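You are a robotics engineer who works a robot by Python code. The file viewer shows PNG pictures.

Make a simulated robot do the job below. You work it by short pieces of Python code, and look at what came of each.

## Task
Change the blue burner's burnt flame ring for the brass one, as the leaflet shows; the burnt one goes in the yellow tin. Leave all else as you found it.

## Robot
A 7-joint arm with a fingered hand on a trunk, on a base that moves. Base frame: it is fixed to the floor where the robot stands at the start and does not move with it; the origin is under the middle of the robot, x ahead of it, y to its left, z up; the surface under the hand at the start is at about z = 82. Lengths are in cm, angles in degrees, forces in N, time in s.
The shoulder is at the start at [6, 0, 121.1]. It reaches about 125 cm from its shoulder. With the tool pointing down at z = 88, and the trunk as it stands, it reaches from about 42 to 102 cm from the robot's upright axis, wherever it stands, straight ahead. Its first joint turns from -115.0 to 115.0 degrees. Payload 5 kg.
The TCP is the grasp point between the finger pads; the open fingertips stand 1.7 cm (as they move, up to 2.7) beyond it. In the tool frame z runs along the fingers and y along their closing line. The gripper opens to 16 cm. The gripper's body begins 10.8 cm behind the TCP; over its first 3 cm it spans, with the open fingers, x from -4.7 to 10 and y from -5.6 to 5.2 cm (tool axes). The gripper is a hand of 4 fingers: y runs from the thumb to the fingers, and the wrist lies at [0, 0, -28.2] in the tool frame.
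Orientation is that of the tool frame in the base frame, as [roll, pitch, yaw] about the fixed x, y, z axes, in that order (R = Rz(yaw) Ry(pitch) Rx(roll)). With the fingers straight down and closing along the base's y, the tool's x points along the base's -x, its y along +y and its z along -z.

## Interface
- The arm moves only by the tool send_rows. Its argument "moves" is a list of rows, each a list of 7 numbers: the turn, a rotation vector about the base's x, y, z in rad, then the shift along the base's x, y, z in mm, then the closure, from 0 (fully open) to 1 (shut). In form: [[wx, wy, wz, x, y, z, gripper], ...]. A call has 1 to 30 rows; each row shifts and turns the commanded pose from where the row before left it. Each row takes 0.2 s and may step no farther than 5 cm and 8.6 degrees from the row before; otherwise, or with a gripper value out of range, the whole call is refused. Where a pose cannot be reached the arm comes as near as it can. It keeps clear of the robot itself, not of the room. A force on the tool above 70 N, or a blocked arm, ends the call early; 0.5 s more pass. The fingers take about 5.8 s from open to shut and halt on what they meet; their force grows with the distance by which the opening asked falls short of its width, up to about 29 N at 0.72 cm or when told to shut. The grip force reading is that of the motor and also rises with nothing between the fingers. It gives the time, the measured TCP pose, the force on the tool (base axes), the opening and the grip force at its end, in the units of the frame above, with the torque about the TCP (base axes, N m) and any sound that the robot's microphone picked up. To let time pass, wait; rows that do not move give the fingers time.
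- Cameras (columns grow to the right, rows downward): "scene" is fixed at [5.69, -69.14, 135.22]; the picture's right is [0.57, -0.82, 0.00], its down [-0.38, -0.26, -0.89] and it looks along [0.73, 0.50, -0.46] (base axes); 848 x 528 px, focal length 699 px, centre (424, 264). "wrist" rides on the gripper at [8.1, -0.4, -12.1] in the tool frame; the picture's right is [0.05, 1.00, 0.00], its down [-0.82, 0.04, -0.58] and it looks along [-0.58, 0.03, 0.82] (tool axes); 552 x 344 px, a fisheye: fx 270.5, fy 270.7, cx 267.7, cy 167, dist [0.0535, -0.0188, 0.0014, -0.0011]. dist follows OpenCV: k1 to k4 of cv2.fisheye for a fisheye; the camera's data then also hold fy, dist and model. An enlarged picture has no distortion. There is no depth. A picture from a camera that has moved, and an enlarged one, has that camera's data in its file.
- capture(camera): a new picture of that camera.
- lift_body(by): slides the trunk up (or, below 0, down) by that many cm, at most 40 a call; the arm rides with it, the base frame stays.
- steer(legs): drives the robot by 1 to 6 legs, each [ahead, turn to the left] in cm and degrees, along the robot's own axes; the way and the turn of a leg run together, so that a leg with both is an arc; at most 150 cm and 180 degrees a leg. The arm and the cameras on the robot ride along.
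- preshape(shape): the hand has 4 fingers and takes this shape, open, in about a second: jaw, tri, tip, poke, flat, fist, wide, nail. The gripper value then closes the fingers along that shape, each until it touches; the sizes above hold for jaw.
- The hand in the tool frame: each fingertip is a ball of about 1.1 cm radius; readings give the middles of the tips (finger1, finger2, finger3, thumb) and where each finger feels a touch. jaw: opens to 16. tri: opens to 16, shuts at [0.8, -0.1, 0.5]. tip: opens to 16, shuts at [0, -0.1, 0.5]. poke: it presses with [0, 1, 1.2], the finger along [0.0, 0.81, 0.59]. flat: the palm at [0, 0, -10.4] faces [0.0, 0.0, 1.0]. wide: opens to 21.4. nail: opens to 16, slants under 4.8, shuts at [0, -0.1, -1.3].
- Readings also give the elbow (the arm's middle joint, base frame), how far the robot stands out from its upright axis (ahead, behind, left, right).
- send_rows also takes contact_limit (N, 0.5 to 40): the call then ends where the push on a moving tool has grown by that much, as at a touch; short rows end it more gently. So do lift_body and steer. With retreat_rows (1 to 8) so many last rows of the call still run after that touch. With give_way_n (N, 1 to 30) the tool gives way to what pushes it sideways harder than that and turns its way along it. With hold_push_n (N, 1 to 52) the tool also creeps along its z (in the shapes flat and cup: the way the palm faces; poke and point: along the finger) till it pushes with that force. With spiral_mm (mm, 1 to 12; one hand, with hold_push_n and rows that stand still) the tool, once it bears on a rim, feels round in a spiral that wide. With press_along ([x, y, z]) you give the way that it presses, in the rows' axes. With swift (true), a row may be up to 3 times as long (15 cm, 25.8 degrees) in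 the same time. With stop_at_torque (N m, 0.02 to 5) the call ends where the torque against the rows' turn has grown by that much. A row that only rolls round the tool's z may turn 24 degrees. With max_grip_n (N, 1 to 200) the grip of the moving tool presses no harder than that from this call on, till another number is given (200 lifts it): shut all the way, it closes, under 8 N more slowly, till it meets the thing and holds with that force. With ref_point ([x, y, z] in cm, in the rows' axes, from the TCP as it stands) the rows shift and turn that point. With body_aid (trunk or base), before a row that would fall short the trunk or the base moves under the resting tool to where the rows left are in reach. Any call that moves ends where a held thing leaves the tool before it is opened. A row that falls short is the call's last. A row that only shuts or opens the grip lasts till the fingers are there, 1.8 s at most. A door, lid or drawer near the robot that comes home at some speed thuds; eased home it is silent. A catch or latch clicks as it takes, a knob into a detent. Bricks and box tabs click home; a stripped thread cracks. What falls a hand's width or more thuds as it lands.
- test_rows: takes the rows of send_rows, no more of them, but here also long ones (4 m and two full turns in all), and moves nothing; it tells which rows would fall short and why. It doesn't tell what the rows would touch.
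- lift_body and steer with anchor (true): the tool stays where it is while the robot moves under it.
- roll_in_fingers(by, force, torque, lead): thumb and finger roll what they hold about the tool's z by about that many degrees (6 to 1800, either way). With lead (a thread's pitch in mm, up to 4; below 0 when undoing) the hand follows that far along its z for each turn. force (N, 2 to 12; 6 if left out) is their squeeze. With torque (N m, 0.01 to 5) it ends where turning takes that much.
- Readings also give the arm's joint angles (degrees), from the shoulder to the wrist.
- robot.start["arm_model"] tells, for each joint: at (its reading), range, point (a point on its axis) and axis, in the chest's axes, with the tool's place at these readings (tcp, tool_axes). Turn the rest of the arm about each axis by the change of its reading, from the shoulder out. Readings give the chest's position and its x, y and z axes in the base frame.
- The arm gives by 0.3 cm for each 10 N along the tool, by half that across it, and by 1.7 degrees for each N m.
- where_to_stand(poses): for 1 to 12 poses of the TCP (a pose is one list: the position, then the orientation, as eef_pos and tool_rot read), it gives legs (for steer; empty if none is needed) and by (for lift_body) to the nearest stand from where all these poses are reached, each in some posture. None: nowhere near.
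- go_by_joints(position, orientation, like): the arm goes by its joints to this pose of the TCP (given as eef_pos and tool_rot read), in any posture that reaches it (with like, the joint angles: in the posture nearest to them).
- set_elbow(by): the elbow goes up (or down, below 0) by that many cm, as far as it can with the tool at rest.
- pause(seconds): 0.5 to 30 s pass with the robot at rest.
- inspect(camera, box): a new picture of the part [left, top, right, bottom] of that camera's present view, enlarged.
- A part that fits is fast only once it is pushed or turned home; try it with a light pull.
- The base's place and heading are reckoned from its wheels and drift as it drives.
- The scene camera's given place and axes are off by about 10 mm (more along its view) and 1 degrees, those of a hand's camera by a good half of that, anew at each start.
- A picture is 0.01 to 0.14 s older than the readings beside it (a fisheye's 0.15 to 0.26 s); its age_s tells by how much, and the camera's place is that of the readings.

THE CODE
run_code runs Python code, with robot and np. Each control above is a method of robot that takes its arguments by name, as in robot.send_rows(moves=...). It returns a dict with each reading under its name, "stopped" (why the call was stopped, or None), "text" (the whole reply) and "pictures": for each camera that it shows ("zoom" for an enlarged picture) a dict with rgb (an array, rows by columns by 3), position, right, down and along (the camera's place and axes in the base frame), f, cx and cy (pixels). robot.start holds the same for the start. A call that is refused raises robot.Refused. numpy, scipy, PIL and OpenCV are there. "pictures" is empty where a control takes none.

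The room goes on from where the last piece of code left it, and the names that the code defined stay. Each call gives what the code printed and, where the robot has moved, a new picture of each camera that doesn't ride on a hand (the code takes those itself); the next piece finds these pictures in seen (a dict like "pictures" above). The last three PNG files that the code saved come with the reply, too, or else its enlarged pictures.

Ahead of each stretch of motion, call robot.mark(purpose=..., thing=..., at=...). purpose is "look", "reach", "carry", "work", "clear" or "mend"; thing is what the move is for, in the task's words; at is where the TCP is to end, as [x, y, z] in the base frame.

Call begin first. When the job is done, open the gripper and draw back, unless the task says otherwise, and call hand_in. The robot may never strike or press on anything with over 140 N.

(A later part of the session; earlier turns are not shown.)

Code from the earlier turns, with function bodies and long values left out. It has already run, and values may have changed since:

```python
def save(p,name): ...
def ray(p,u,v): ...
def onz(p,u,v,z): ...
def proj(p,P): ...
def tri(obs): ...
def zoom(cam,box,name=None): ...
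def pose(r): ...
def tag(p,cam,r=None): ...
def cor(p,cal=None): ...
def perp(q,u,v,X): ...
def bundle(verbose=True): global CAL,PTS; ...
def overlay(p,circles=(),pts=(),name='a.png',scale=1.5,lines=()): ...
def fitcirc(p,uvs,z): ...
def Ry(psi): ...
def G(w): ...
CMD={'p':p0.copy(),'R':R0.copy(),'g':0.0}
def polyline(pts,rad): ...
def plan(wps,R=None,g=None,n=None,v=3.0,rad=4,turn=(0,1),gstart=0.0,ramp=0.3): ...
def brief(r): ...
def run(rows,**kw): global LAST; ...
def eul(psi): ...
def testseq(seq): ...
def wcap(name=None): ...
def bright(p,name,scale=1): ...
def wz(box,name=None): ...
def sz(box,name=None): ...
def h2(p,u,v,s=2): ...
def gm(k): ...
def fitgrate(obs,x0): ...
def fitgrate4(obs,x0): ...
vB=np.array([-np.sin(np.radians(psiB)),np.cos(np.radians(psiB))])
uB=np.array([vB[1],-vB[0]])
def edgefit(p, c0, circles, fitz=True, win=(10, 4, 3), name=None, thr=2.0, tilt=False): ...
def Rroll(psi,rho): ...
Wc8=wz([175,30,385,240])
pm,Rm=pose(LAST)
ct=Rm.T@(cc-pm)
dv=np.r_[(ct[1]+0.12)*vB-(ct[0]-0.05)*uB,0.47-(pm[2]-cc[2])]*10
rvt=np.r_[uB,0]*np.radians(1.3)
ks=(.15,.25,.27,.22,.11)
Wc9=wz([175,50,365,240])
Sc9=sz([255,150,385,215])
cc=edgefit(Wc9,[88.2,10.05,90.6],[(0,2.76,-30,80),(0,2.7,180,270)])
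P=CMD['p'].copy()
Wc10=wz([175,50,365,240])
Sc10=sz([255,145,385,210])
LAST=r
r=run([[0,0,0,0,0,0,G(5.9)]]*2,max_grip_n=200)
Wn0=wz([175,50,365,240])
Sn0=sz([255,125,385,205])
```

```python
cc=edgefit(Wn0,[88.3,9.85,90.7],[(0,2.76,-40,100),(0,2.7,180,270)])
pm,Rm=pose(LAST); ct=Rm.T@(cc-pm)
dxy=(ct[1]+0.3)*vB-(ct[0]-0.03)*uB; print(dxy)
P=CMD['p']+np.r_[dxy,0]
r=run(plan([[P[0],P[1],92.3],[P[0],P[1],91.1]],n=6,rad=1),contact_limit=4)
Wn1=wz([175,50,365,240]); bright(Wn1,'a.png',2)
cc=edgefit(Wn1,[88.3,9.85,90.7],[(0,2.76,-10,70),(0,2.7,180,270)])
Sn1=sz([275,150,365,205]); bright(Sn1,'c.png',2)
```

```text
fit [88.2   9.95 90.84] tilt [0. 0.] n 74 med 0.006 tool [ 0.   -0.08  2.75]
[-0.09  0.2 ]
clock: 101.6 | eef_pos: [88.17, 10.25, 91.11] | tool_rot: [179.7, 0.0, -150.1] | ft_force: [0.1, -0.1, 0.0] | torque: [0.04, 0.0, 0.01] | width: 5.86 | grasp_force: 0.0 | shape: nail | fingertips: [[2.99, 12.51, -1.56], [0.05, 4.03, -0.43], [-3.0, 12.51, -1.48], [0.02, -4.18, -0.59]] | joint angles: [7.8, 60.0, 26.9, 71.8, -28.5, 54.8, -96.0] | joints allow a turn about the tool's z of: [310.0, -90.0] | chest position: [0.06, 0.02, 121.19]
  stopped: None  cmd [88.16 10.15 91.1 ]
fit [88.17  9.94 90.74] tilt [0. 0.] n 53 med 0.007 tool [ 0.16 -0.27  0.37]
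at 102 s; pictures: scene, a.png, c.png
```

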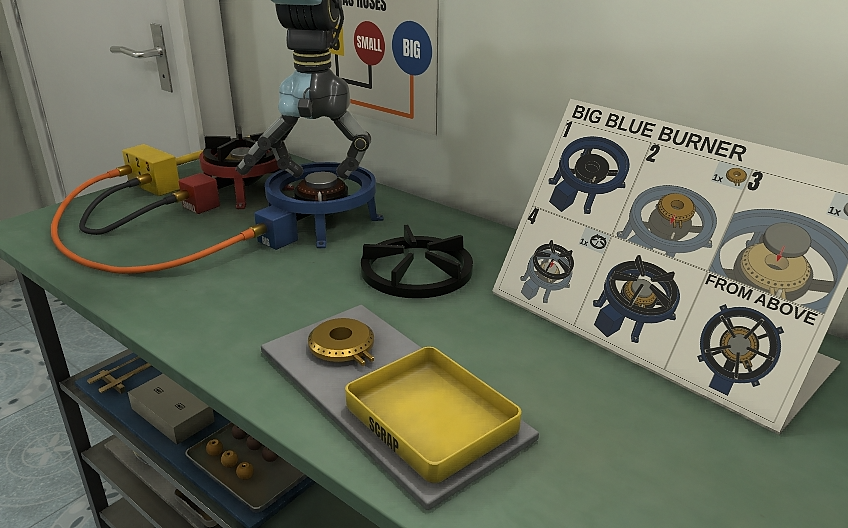

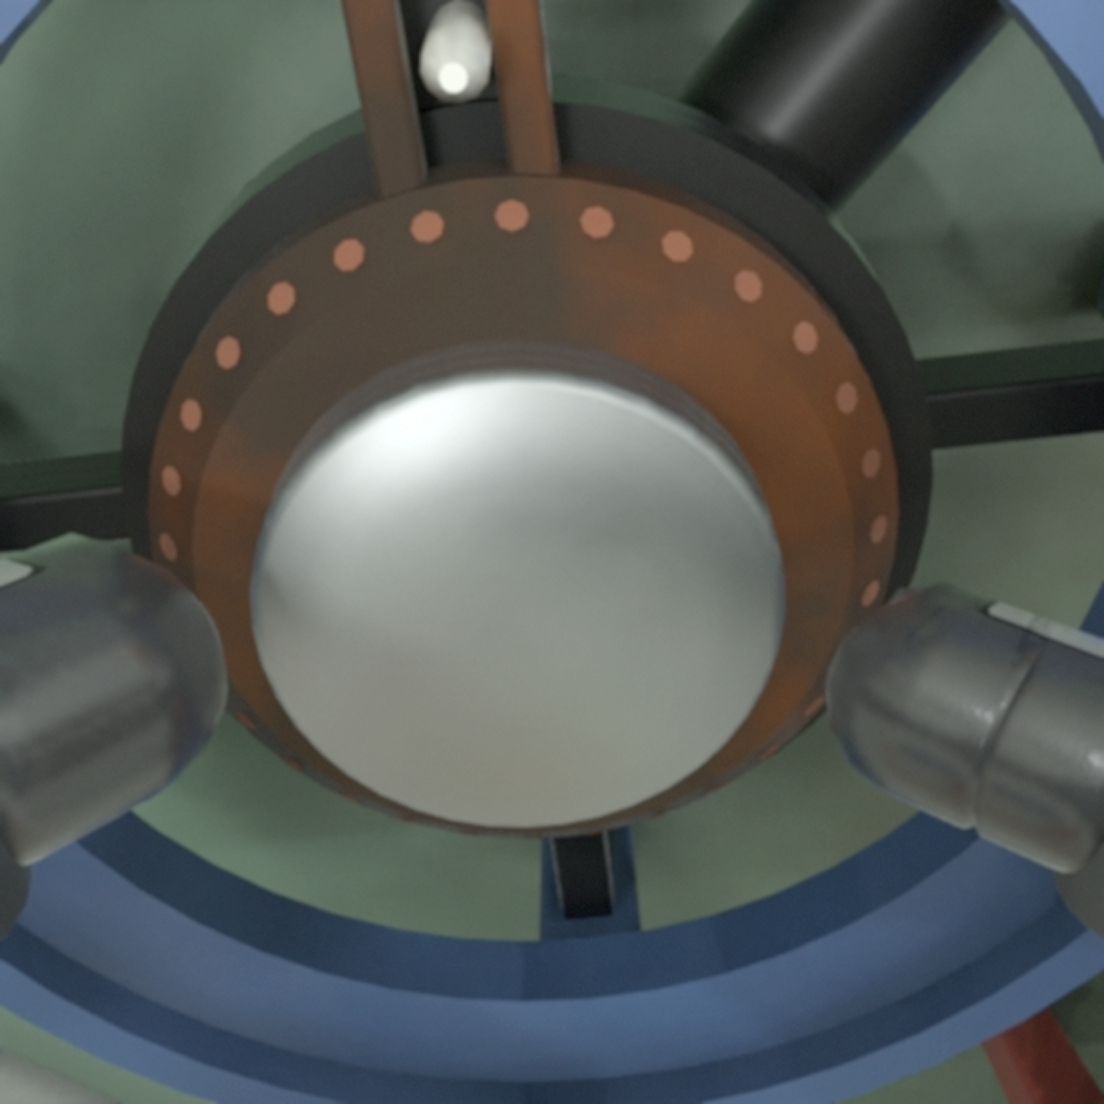

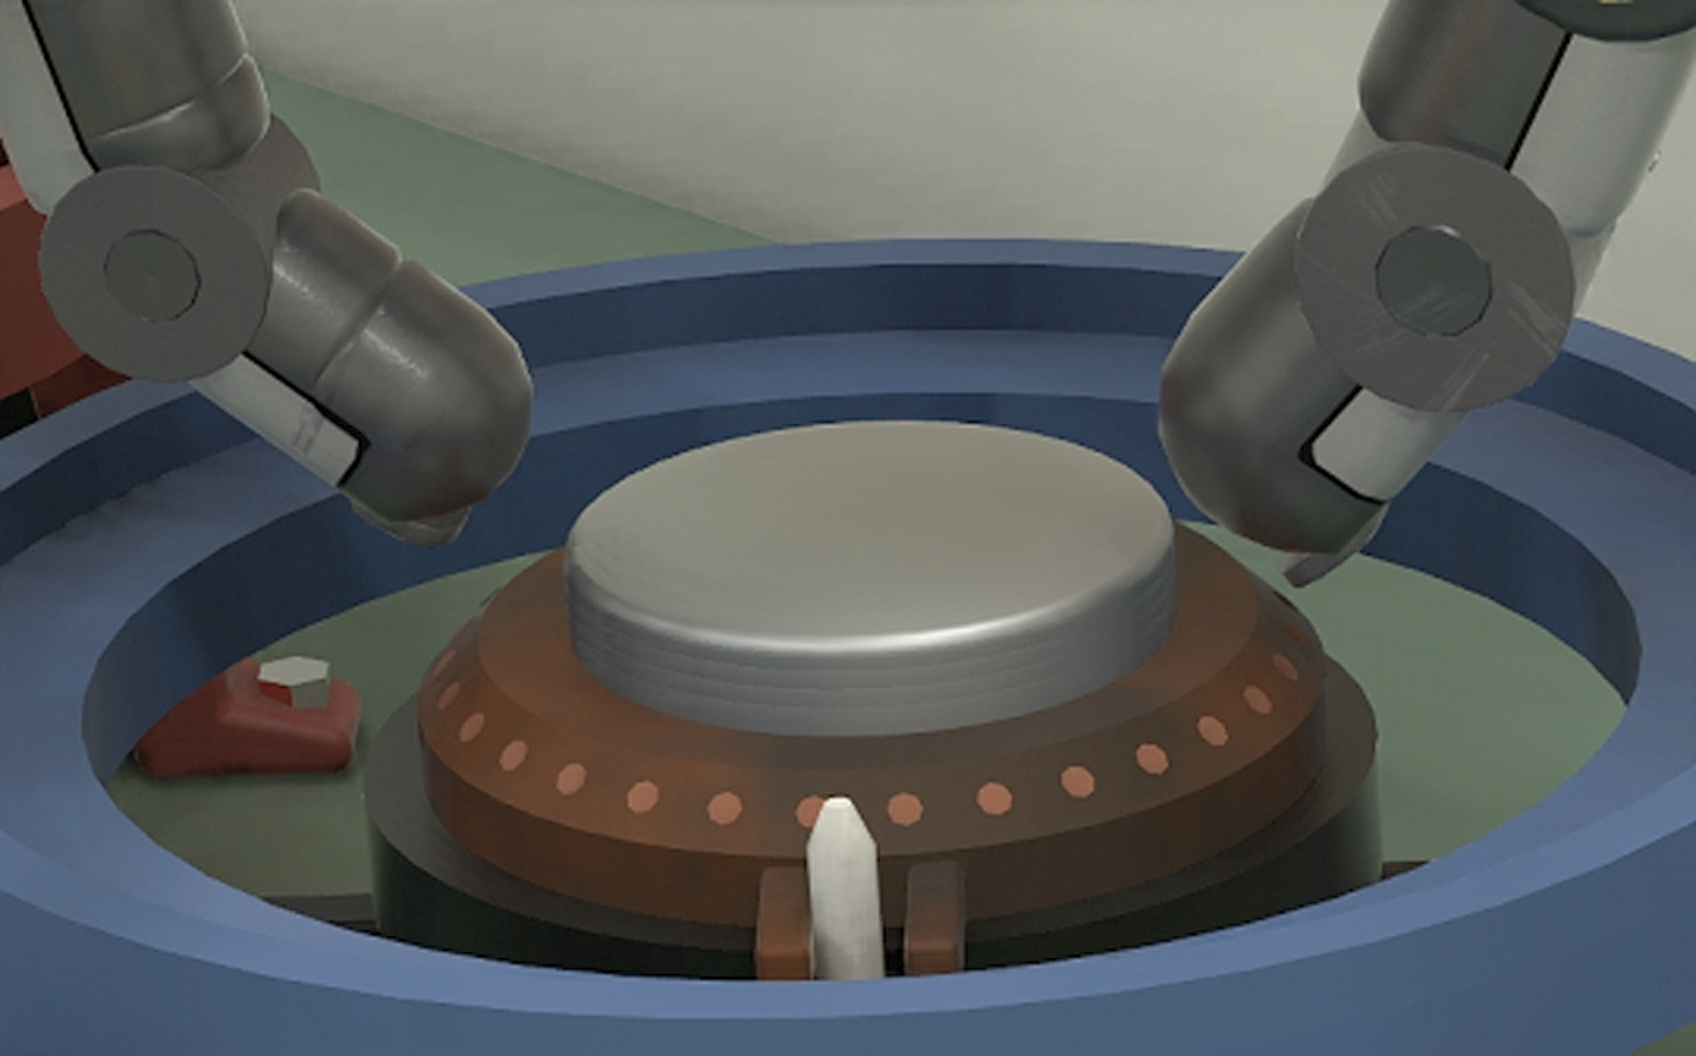

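```python
robot.mark(purpose='mend',thing="blue burner's cap",at=[88.15,10.0,91.15])
r=run(plan([[88.1,10.02,92.5]],Rroll(30,2.8),G(7),n=4))
r=robot.preshape(shape='tip'); LAST=r; CMD['g']=0
r=run([[0,0,0,0,0,0,G(5.8)]])
r=run(plan([[88.1,10.02,91.25]],g=G(5.8),n=7),contact_limit=4)
Wc9b=wz([175,50,365,240]); bright(Wc9b,'a.png',2)
cc=edgefit(Wc9b,[88.2,9.9,90.7],[(0,2.76,-30,80),(0,2.7,180,270)])
Sc9b=sz([275,150,365,205]); bright(Sc9b,'c.png',2)
```

```text
clock: 102.9 | eef_pos: [88.13, 10.14, 92.52] | tool_rot: [177.2, -0.2, -150.1] | ft_force: [0.0, 0.2, 0.2] | torque: [0.01, -0.01, -0.03] | width: 7.04 | grasp_force: 0.1 | shape: nail | fingertips: [[2.99, 12.51, -1.56], [-0.01, 4.64, 0.45], [-3.0, 12.51, -1.48], [0.03, -4.78, 0.31]] | joint angles: [9.4, 59.9, 28.7, 70.7, -26.5, 57.2, -98.3] | joints allow a turn about the tool's z of: [310.0, -90.0] | chest position: [0.04, 0.02, 121.19]
  stopped: None  cmd [88.1  10.02 92.5 ]
clock: 106.5 | eef_pos: [88.17, 10.13, 92.57] | tool_rot: [177.2, -0.3, -150.1] | ft_force: [0.3, 0.8, -0.4] | mean force: [-0.14, 0.13, 0.09] | torque: [-0.04, -0.01, 0.02] | width: 5.84 | grasp_force: 0.1 | shape: tip | fingertips: [[3.03, 12.61, -1.45], [-0.05, 3.84, 0.64], [-3.02, 12.24, -1.15], [-0.02, -4.17, 0.4]] | joint angles: [9.4, 59.9, 28.7, 70.6, -26.5, 57.3, -98.3] | joints allow a turn about the tool's z of: [310.0, -90.0] | chest position: [0.07, 0.02, 121.19]
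  stopped: None  cmd [88.1  10.02 92.5 ]
clock: 108.1 | eef_pos: [88.21, 10.04, 91.3] | tool_rot: [177.2, -0.3, -150.1] | ft_force: [0.2, 0.3, 0.1] | torque: [0.0, -0.01, 0.01] | width: 5.81 | grasp_force: 0.1 | shape: tip | fingertips: [[2.97, 12.43, -1.41], [-0.05, 3.84, 0.64], [-3.0, 12.54, -1.54], [-0.02, -4.17, 0.4]] | joint angles: [9.2, 60.8, 28.4, 70.4, -26.8, 56.6, -98.2] | joints allow a turn about the tool's z of: [310.0, -90.0] | chest position: [0.08, 0.02, 121.19]
  stopped: None  cmd [88.1  10.02 91.25]
fit [88.26  9.91 90.77] tilt [0. 0.] n 64 med 0.007 tool [ 0.02 -0.16  0.52]
at 108 s; pictures: scene, a.png, c.png
```

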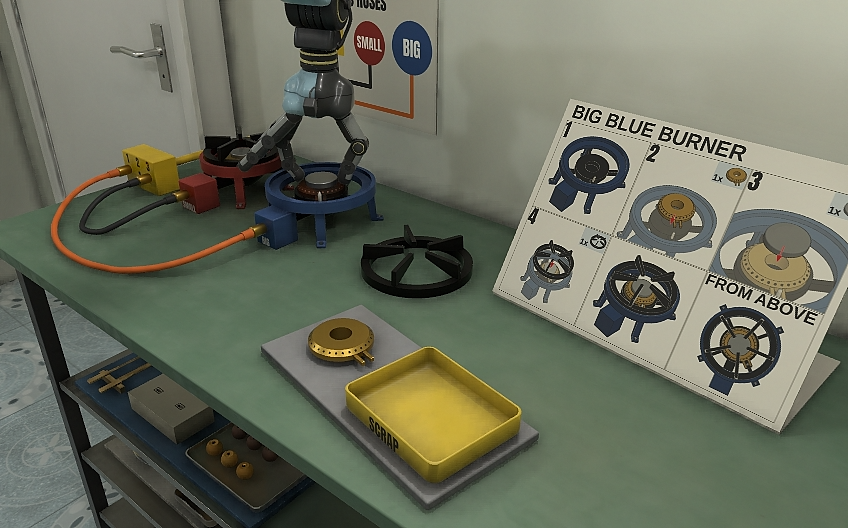

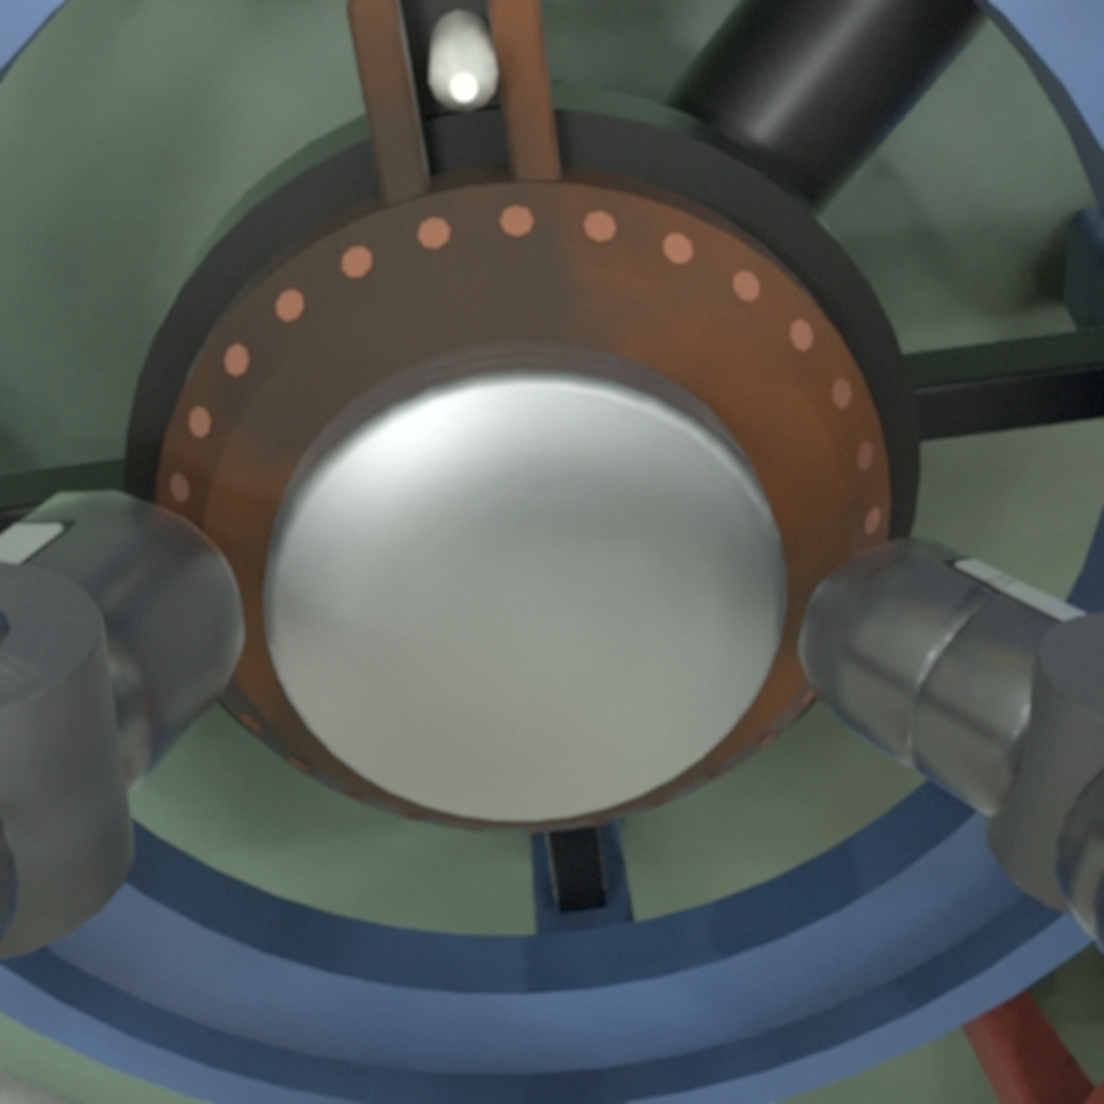

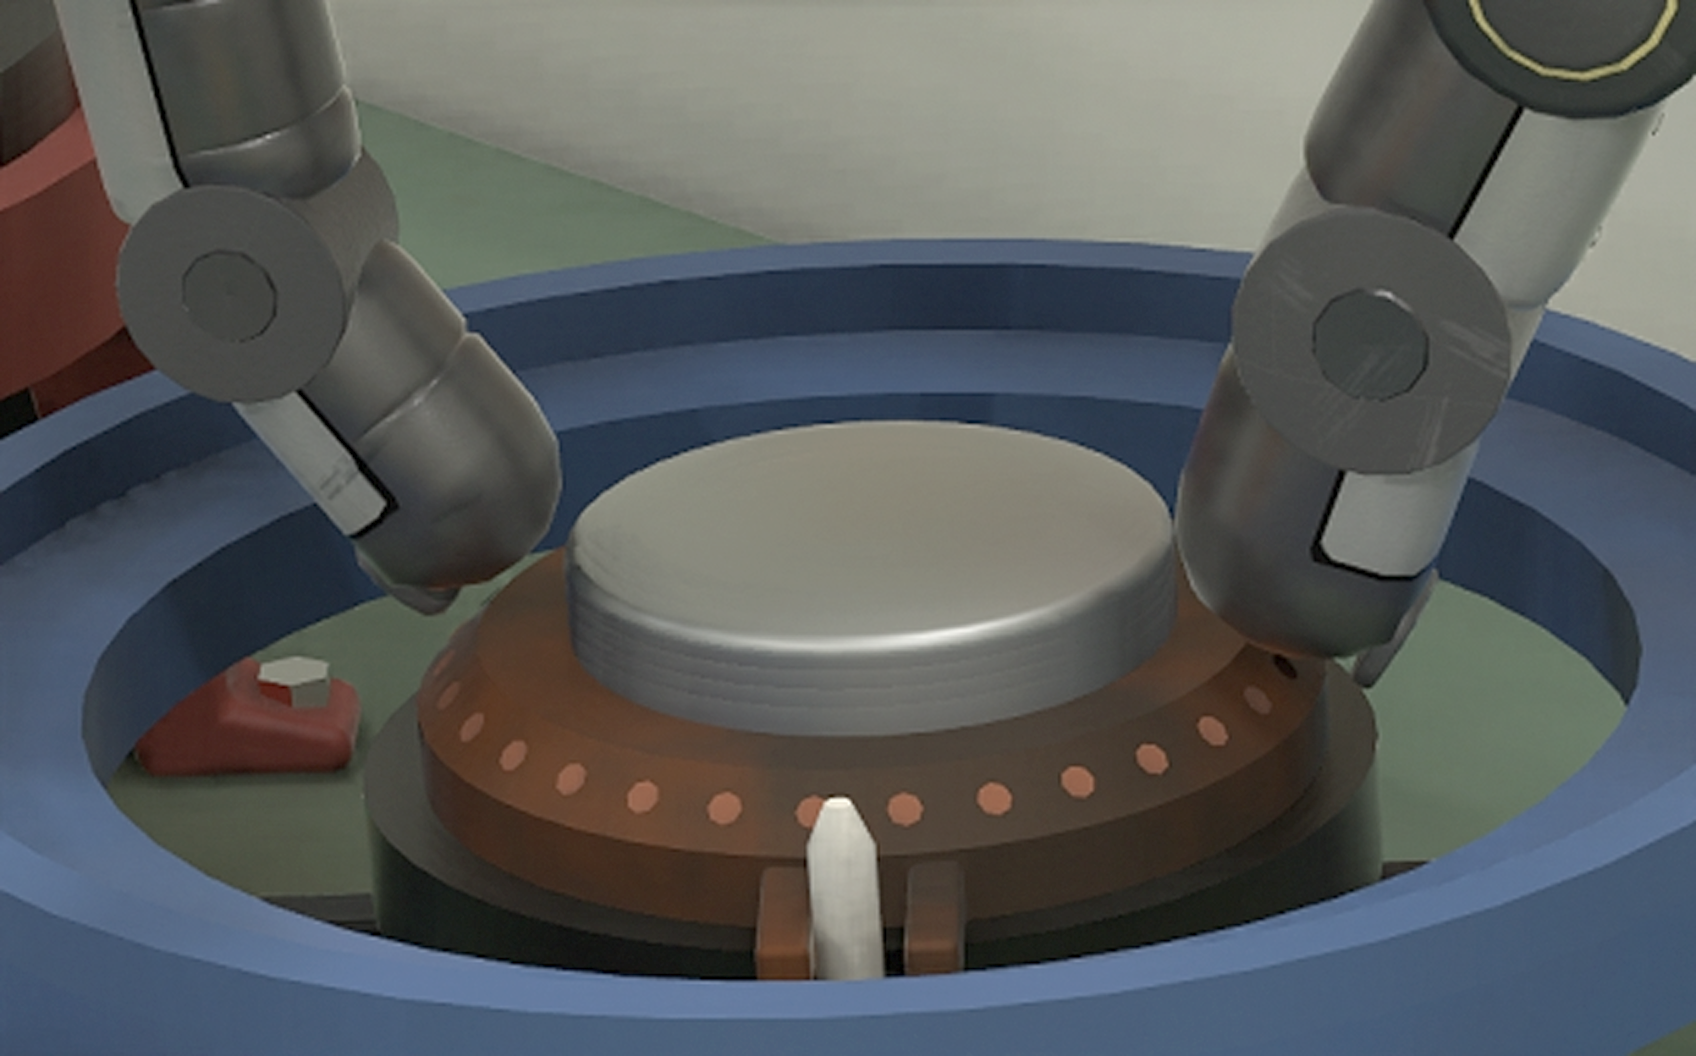

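```python
r=run([[0,0,0,0,0,-0.4,G(5.2)],[0,0,0,0,0,-0.4,G(5.0)],[0,0,0,0,0,-0.4,G(5.0)]],max_grip_n=3)
r=run([[0,0,0,0,0,-1.0,G(5.0)]]*4+[[0,0,0,0,0,0,G(5.0)]]*2)
Wc9b=wz([175,50,365,240]); bright(Wc9b,'a.png',2)
cc=edgefit(Wc9b,[88.2,9.9,90.7],[(0,2.76,-30,80),(0,2.7,180,270)])
Sc9b=sz([275,150,365,205]); bright(Sc9b,'c.png',2)
```

```text
clock: 109.4 | eef_pos: [88.17, 10.14, 91.34] | tool_rot: [177.2, -0.3, -150.1] | ft_force: [-0.9, 0.6, 1.5] | torque: [0.02, 0.01, 0.05] | width: 4.9 | grasp_force: 2.0 | shape: tip | fingertips: [[3.0, 11.52, -0.67], [-0.05, 3.47, 0.59], [-2.95, 11.34, -0.44], [-0.01, -3.83, 0.43]] | touch: [-, [-0.03, 2.55, 1.01], -, [-0.14, -2.73, 0.89]] | joint angles: [9.2, 60.9, 28.4, 70.4, -26.8, 56.6, -98.2] | joints allow a turn about the tool's z of: [310.0, -90.0] | chest position: [0.06, 0.02, 121.19]
  stopped: None  cmd [88.1  10.02 91.13]
clock: 111.1 | eef_pos: [88.17, 10.01, 91.19] | tool_rot: [177.0, -0.2, -150.1] | ft_force: [-1.0, 0.4, 8.9] | mean force: [-1.32, 0.01, 8.37] | torque: [0.06, 0.05, 0.03] | width: 5.0 | grasp_force: 0.9 | shape: tip | fingertips: [[3.01, 11.82, -0.86], [-0.05, 3.47, 0.59], [-3.0, 11.83, -0.91], [-0.01, -3.83, 0.43]] | touch: [-, [-0.11, 3.1, 1.45], -, [-0.07, -3.2, 1.11]] | joint angles: [9.3, 61.0, 28.4, 70.3, -26.7, 56.5, -98.3] | joints allow a turn about the tool's z of: [310.0, -90.0] | chest position: [-0.03, 0.03, 121.14]
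  stopped: None  cmd [88.1  10.02 90.73]
fit [88.21  9.91 90.74] tilt [0. 0.] n 63 med 0.005 tool [ 0.01 -0.13  0.44]
at 111 s; pictures: scene, a.png, c.png
```

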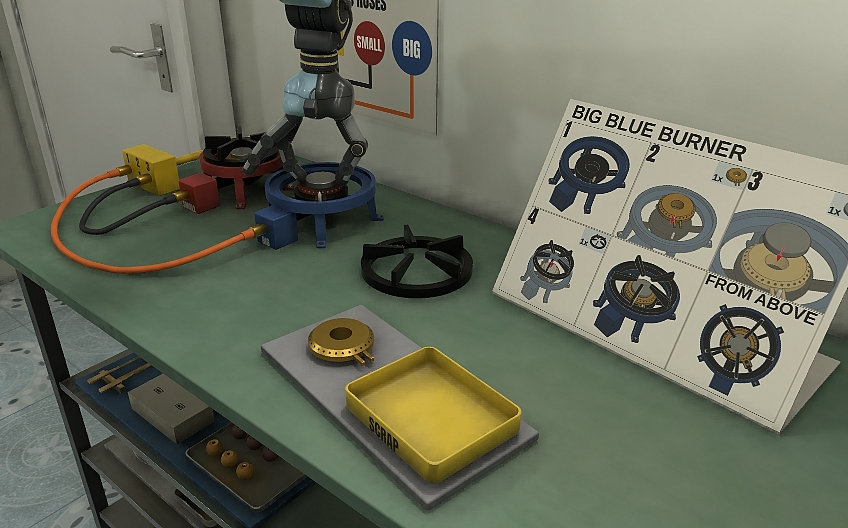

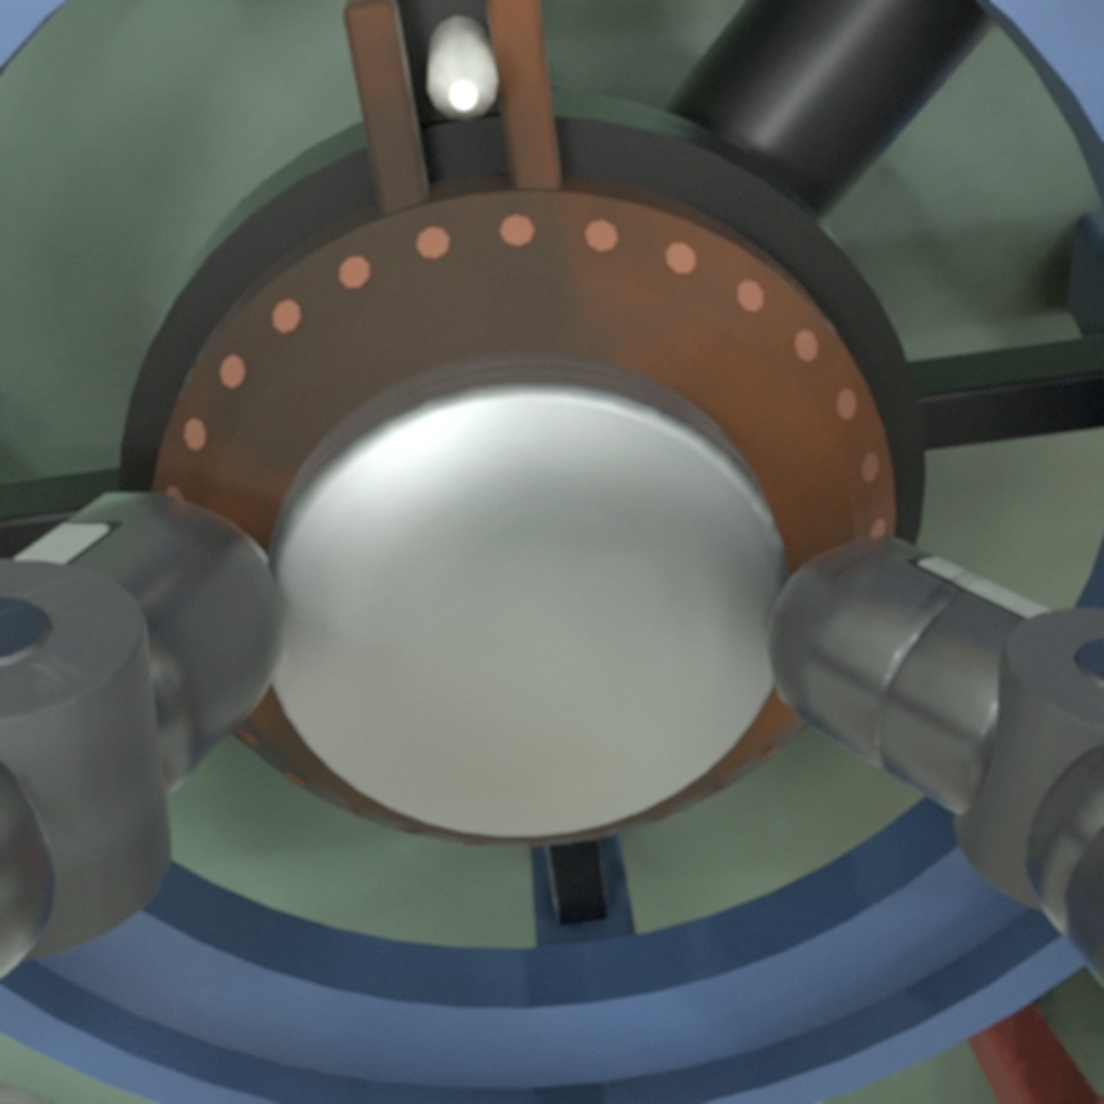

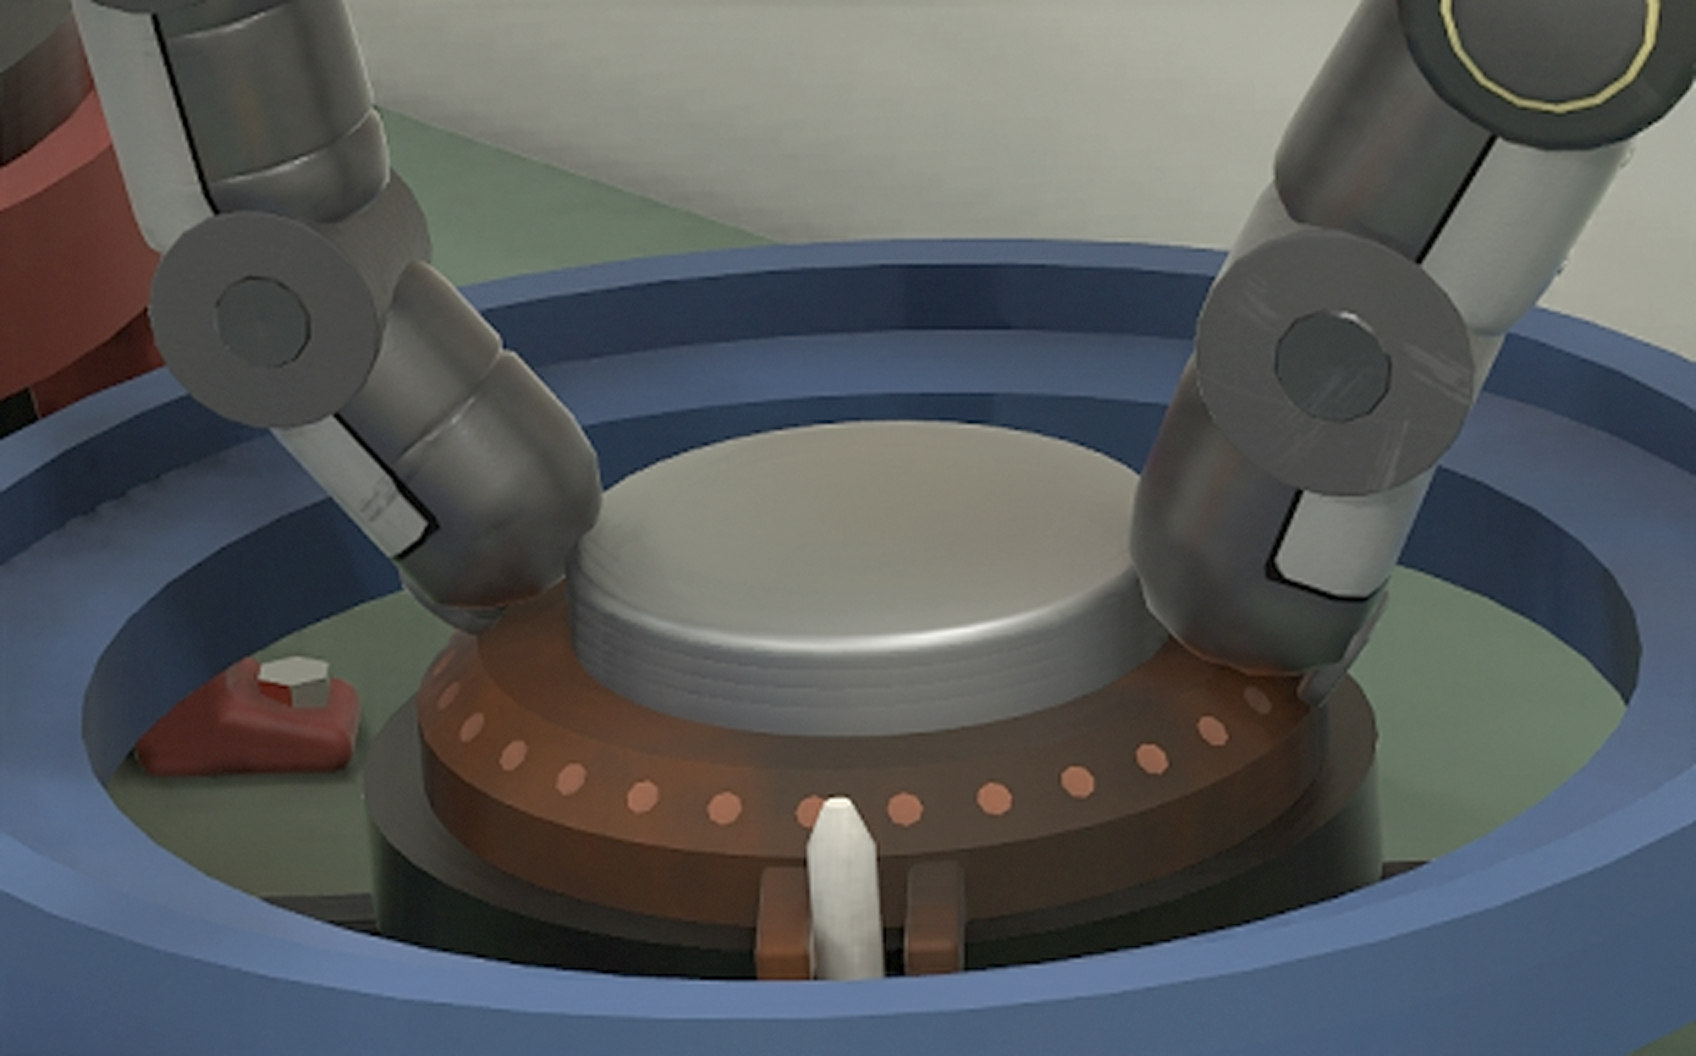

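```python
rvt=np.r_[uB,0]*np.radians(1.0)
r=run([[*(rvt/2),0,0,-1.0,G(5.0)]]*2+[[0,0,0,0,0,0,G(3.8)]]*6,max_grip_n=26)
Wc9b=wz([175,50,365,240]); bright(Wc9b,'a.png',2)
cc=edgefit(Wc9b,[88.2,9.9,90.7],[(0,2.76,-30,80),(0,2.7,180,270)])
Sc9b=sz([275,150,365,205]); bright(Sc9b,'c.png',2)
```

```text
clock: 113.1 | eef_pos: [88.17, 9.84, 91.23] | tool_rot: [176.5, -0.1, -150.3] | ft_force: [-1.4, 0.5, 10.2] | mean force: [-0.54, -0.62, 10.58] | torque: [-0.12, -0.07, -0.03] | width: 4.83 | grasp_force: 26.0 | shape: tip | fingertips: [[3.04, 9.8, 0.48], [0.0, 3.25, 0.52], [-3.01, 10.3, 0.06], [-0.05, -3.54, 0.32]] | touch: [-, [0.02, 2.7, 0.75], -, [-0.09, -2.85, 0.77]] | joint angles: [9.5, 61.3, 28.7, 70.1, -26.4, 56.6, -98.7] | joints allow a turn about the tool's z of: [310.0, -90.0] | chest position: [-0.03, 0.03, 121.14]
  stopped: None  cmd [88.1  10.02 90.53]
fit [88.26  9.86 90.73] tilt [0. 0.] n 64 med 0.006 tool [-0.09 -0.06  0.5 ]
at 113 s; pictures: scene, a.png, c.png
```

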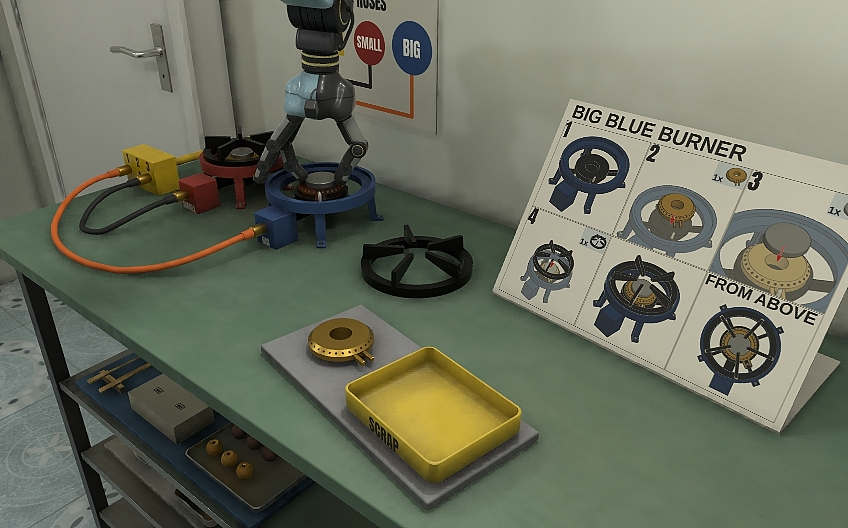

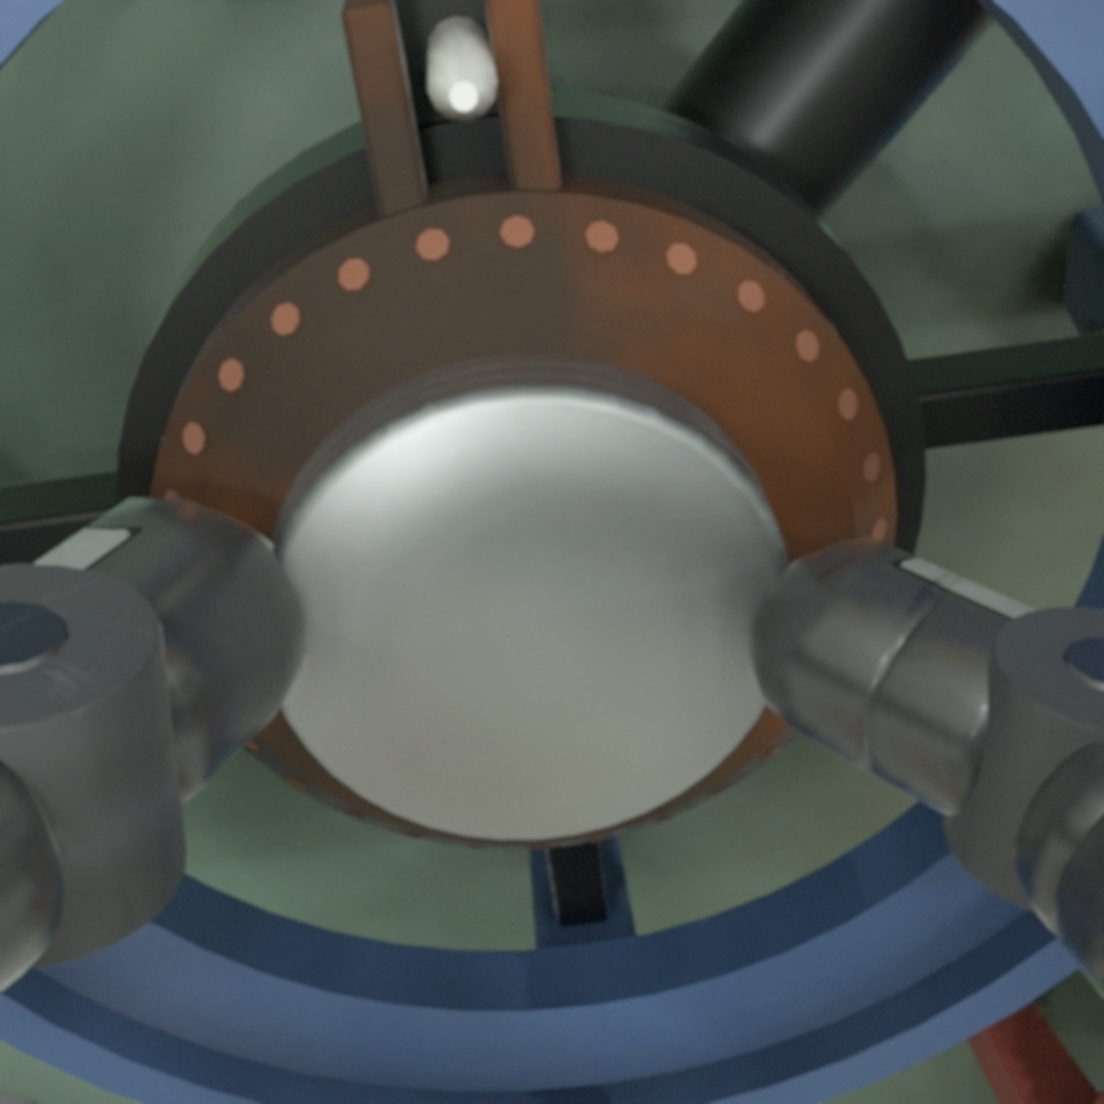

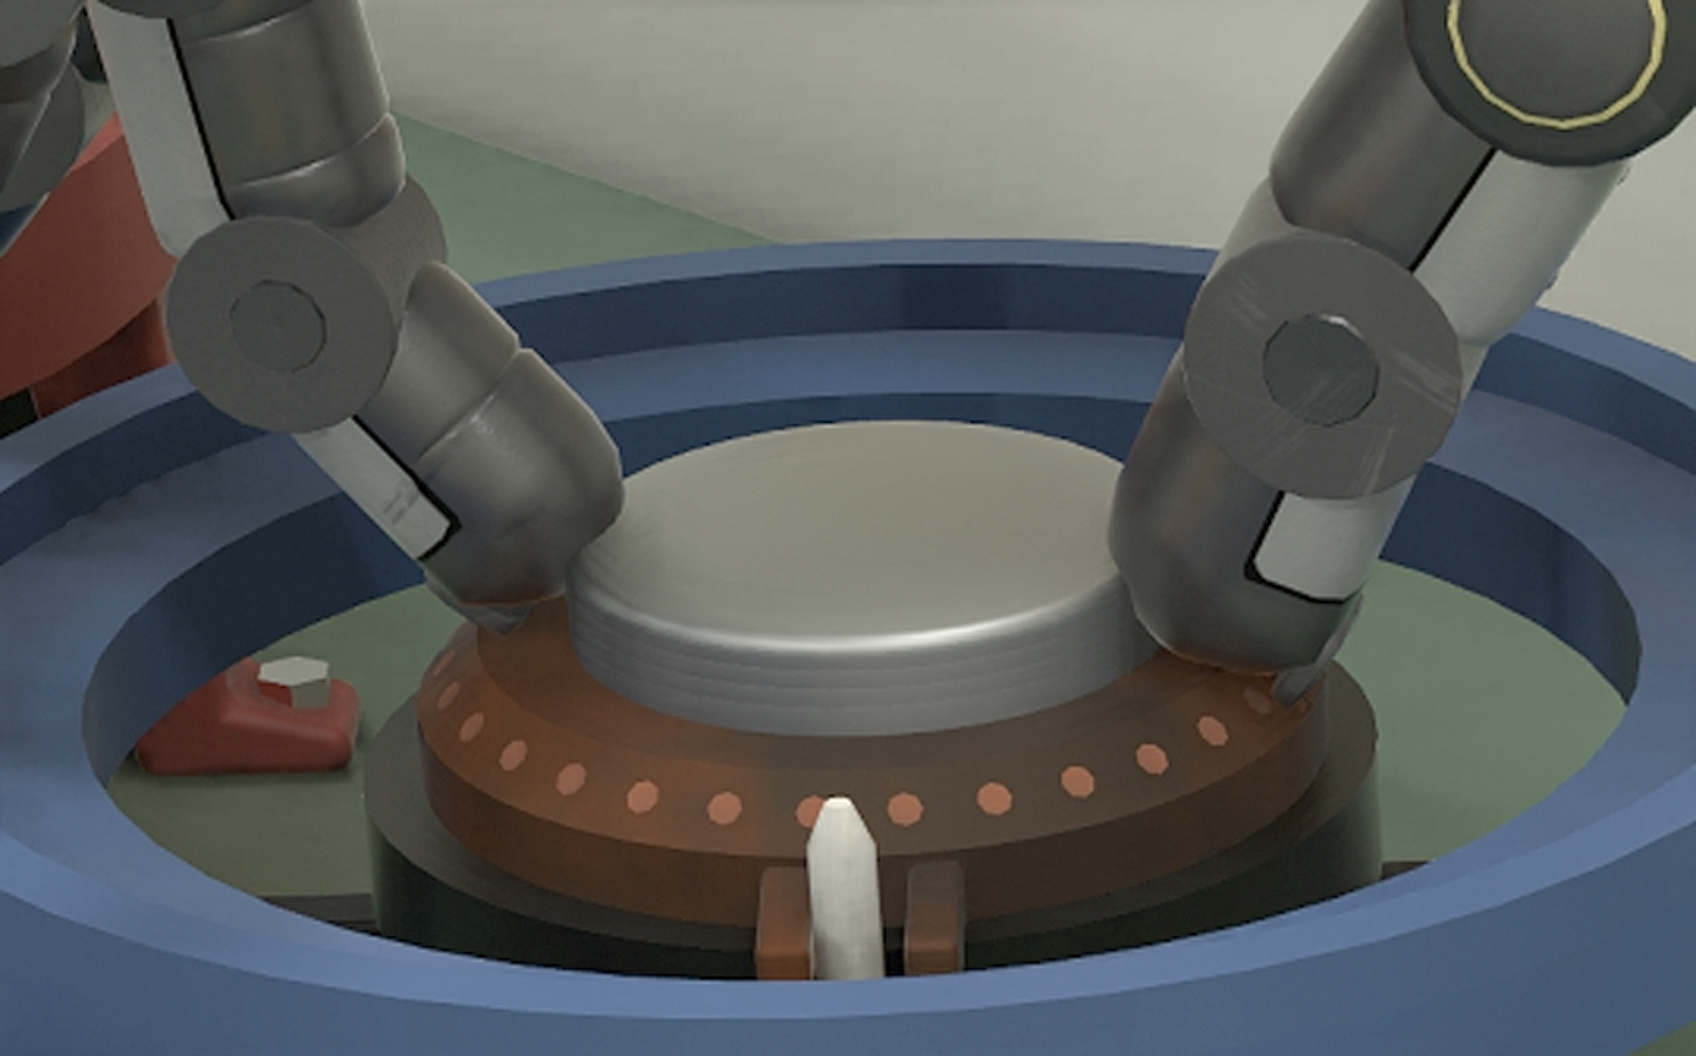

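```python
GRIP_C={'p':CMD['p'].copy(),'R':CMD['R'].copy(),'meas':pose(LAST)}
robot.mark(purpose='carry',thing="blue burner's cap",at=[70,-1,84.4])
g=G(3.8)
rows=[[0,0,0,*(-a*uB),z,g] for a,z in ((0,3),(0,5),(0,6),(0.5,5),(4,1.5),(7,0),(5,0),(1.5,0))]
r=run(rows)
Wc10=wz([175,50,365,240]); bright(Wc10,'a.png',2)
Sc10=sz([275,145,365,200]); bright(Sc10,'c.png',2)
```

```text
clock: 115.1 | eef_pos: [86.59, 9.15, 92.74] | tool_rot: [176.3, -0.2, -150.0] | ft_force: [0.3, -0.4, -1.3] | torque: [0.0, -0.06, -0.04] | width: 4.1 | grasp_force: 12.4 | shape: tip | fingertips: [[2.91, 9.51, 0.41], [0.02, 2.97, 0.53], [-2.95, 10.83, -0.2], [0.01, -3.25, 0.27]] | touch: [-, [0.02, 2.83, 1.78], -, [-0.18, -2.29, 0.68]] | joint angles: [11.1, 58.5, 29.2, 73.9, -25.9, 56.0, -98.7] | joints allow a turn about the tool's z of: [320.0, -90.0] | chest position: [0.05, 0.01, 121.17]
  stopped: None  cmd [86.54  9.12 92.58]
at 115 s; pictures: scene, a.png, c.png
```

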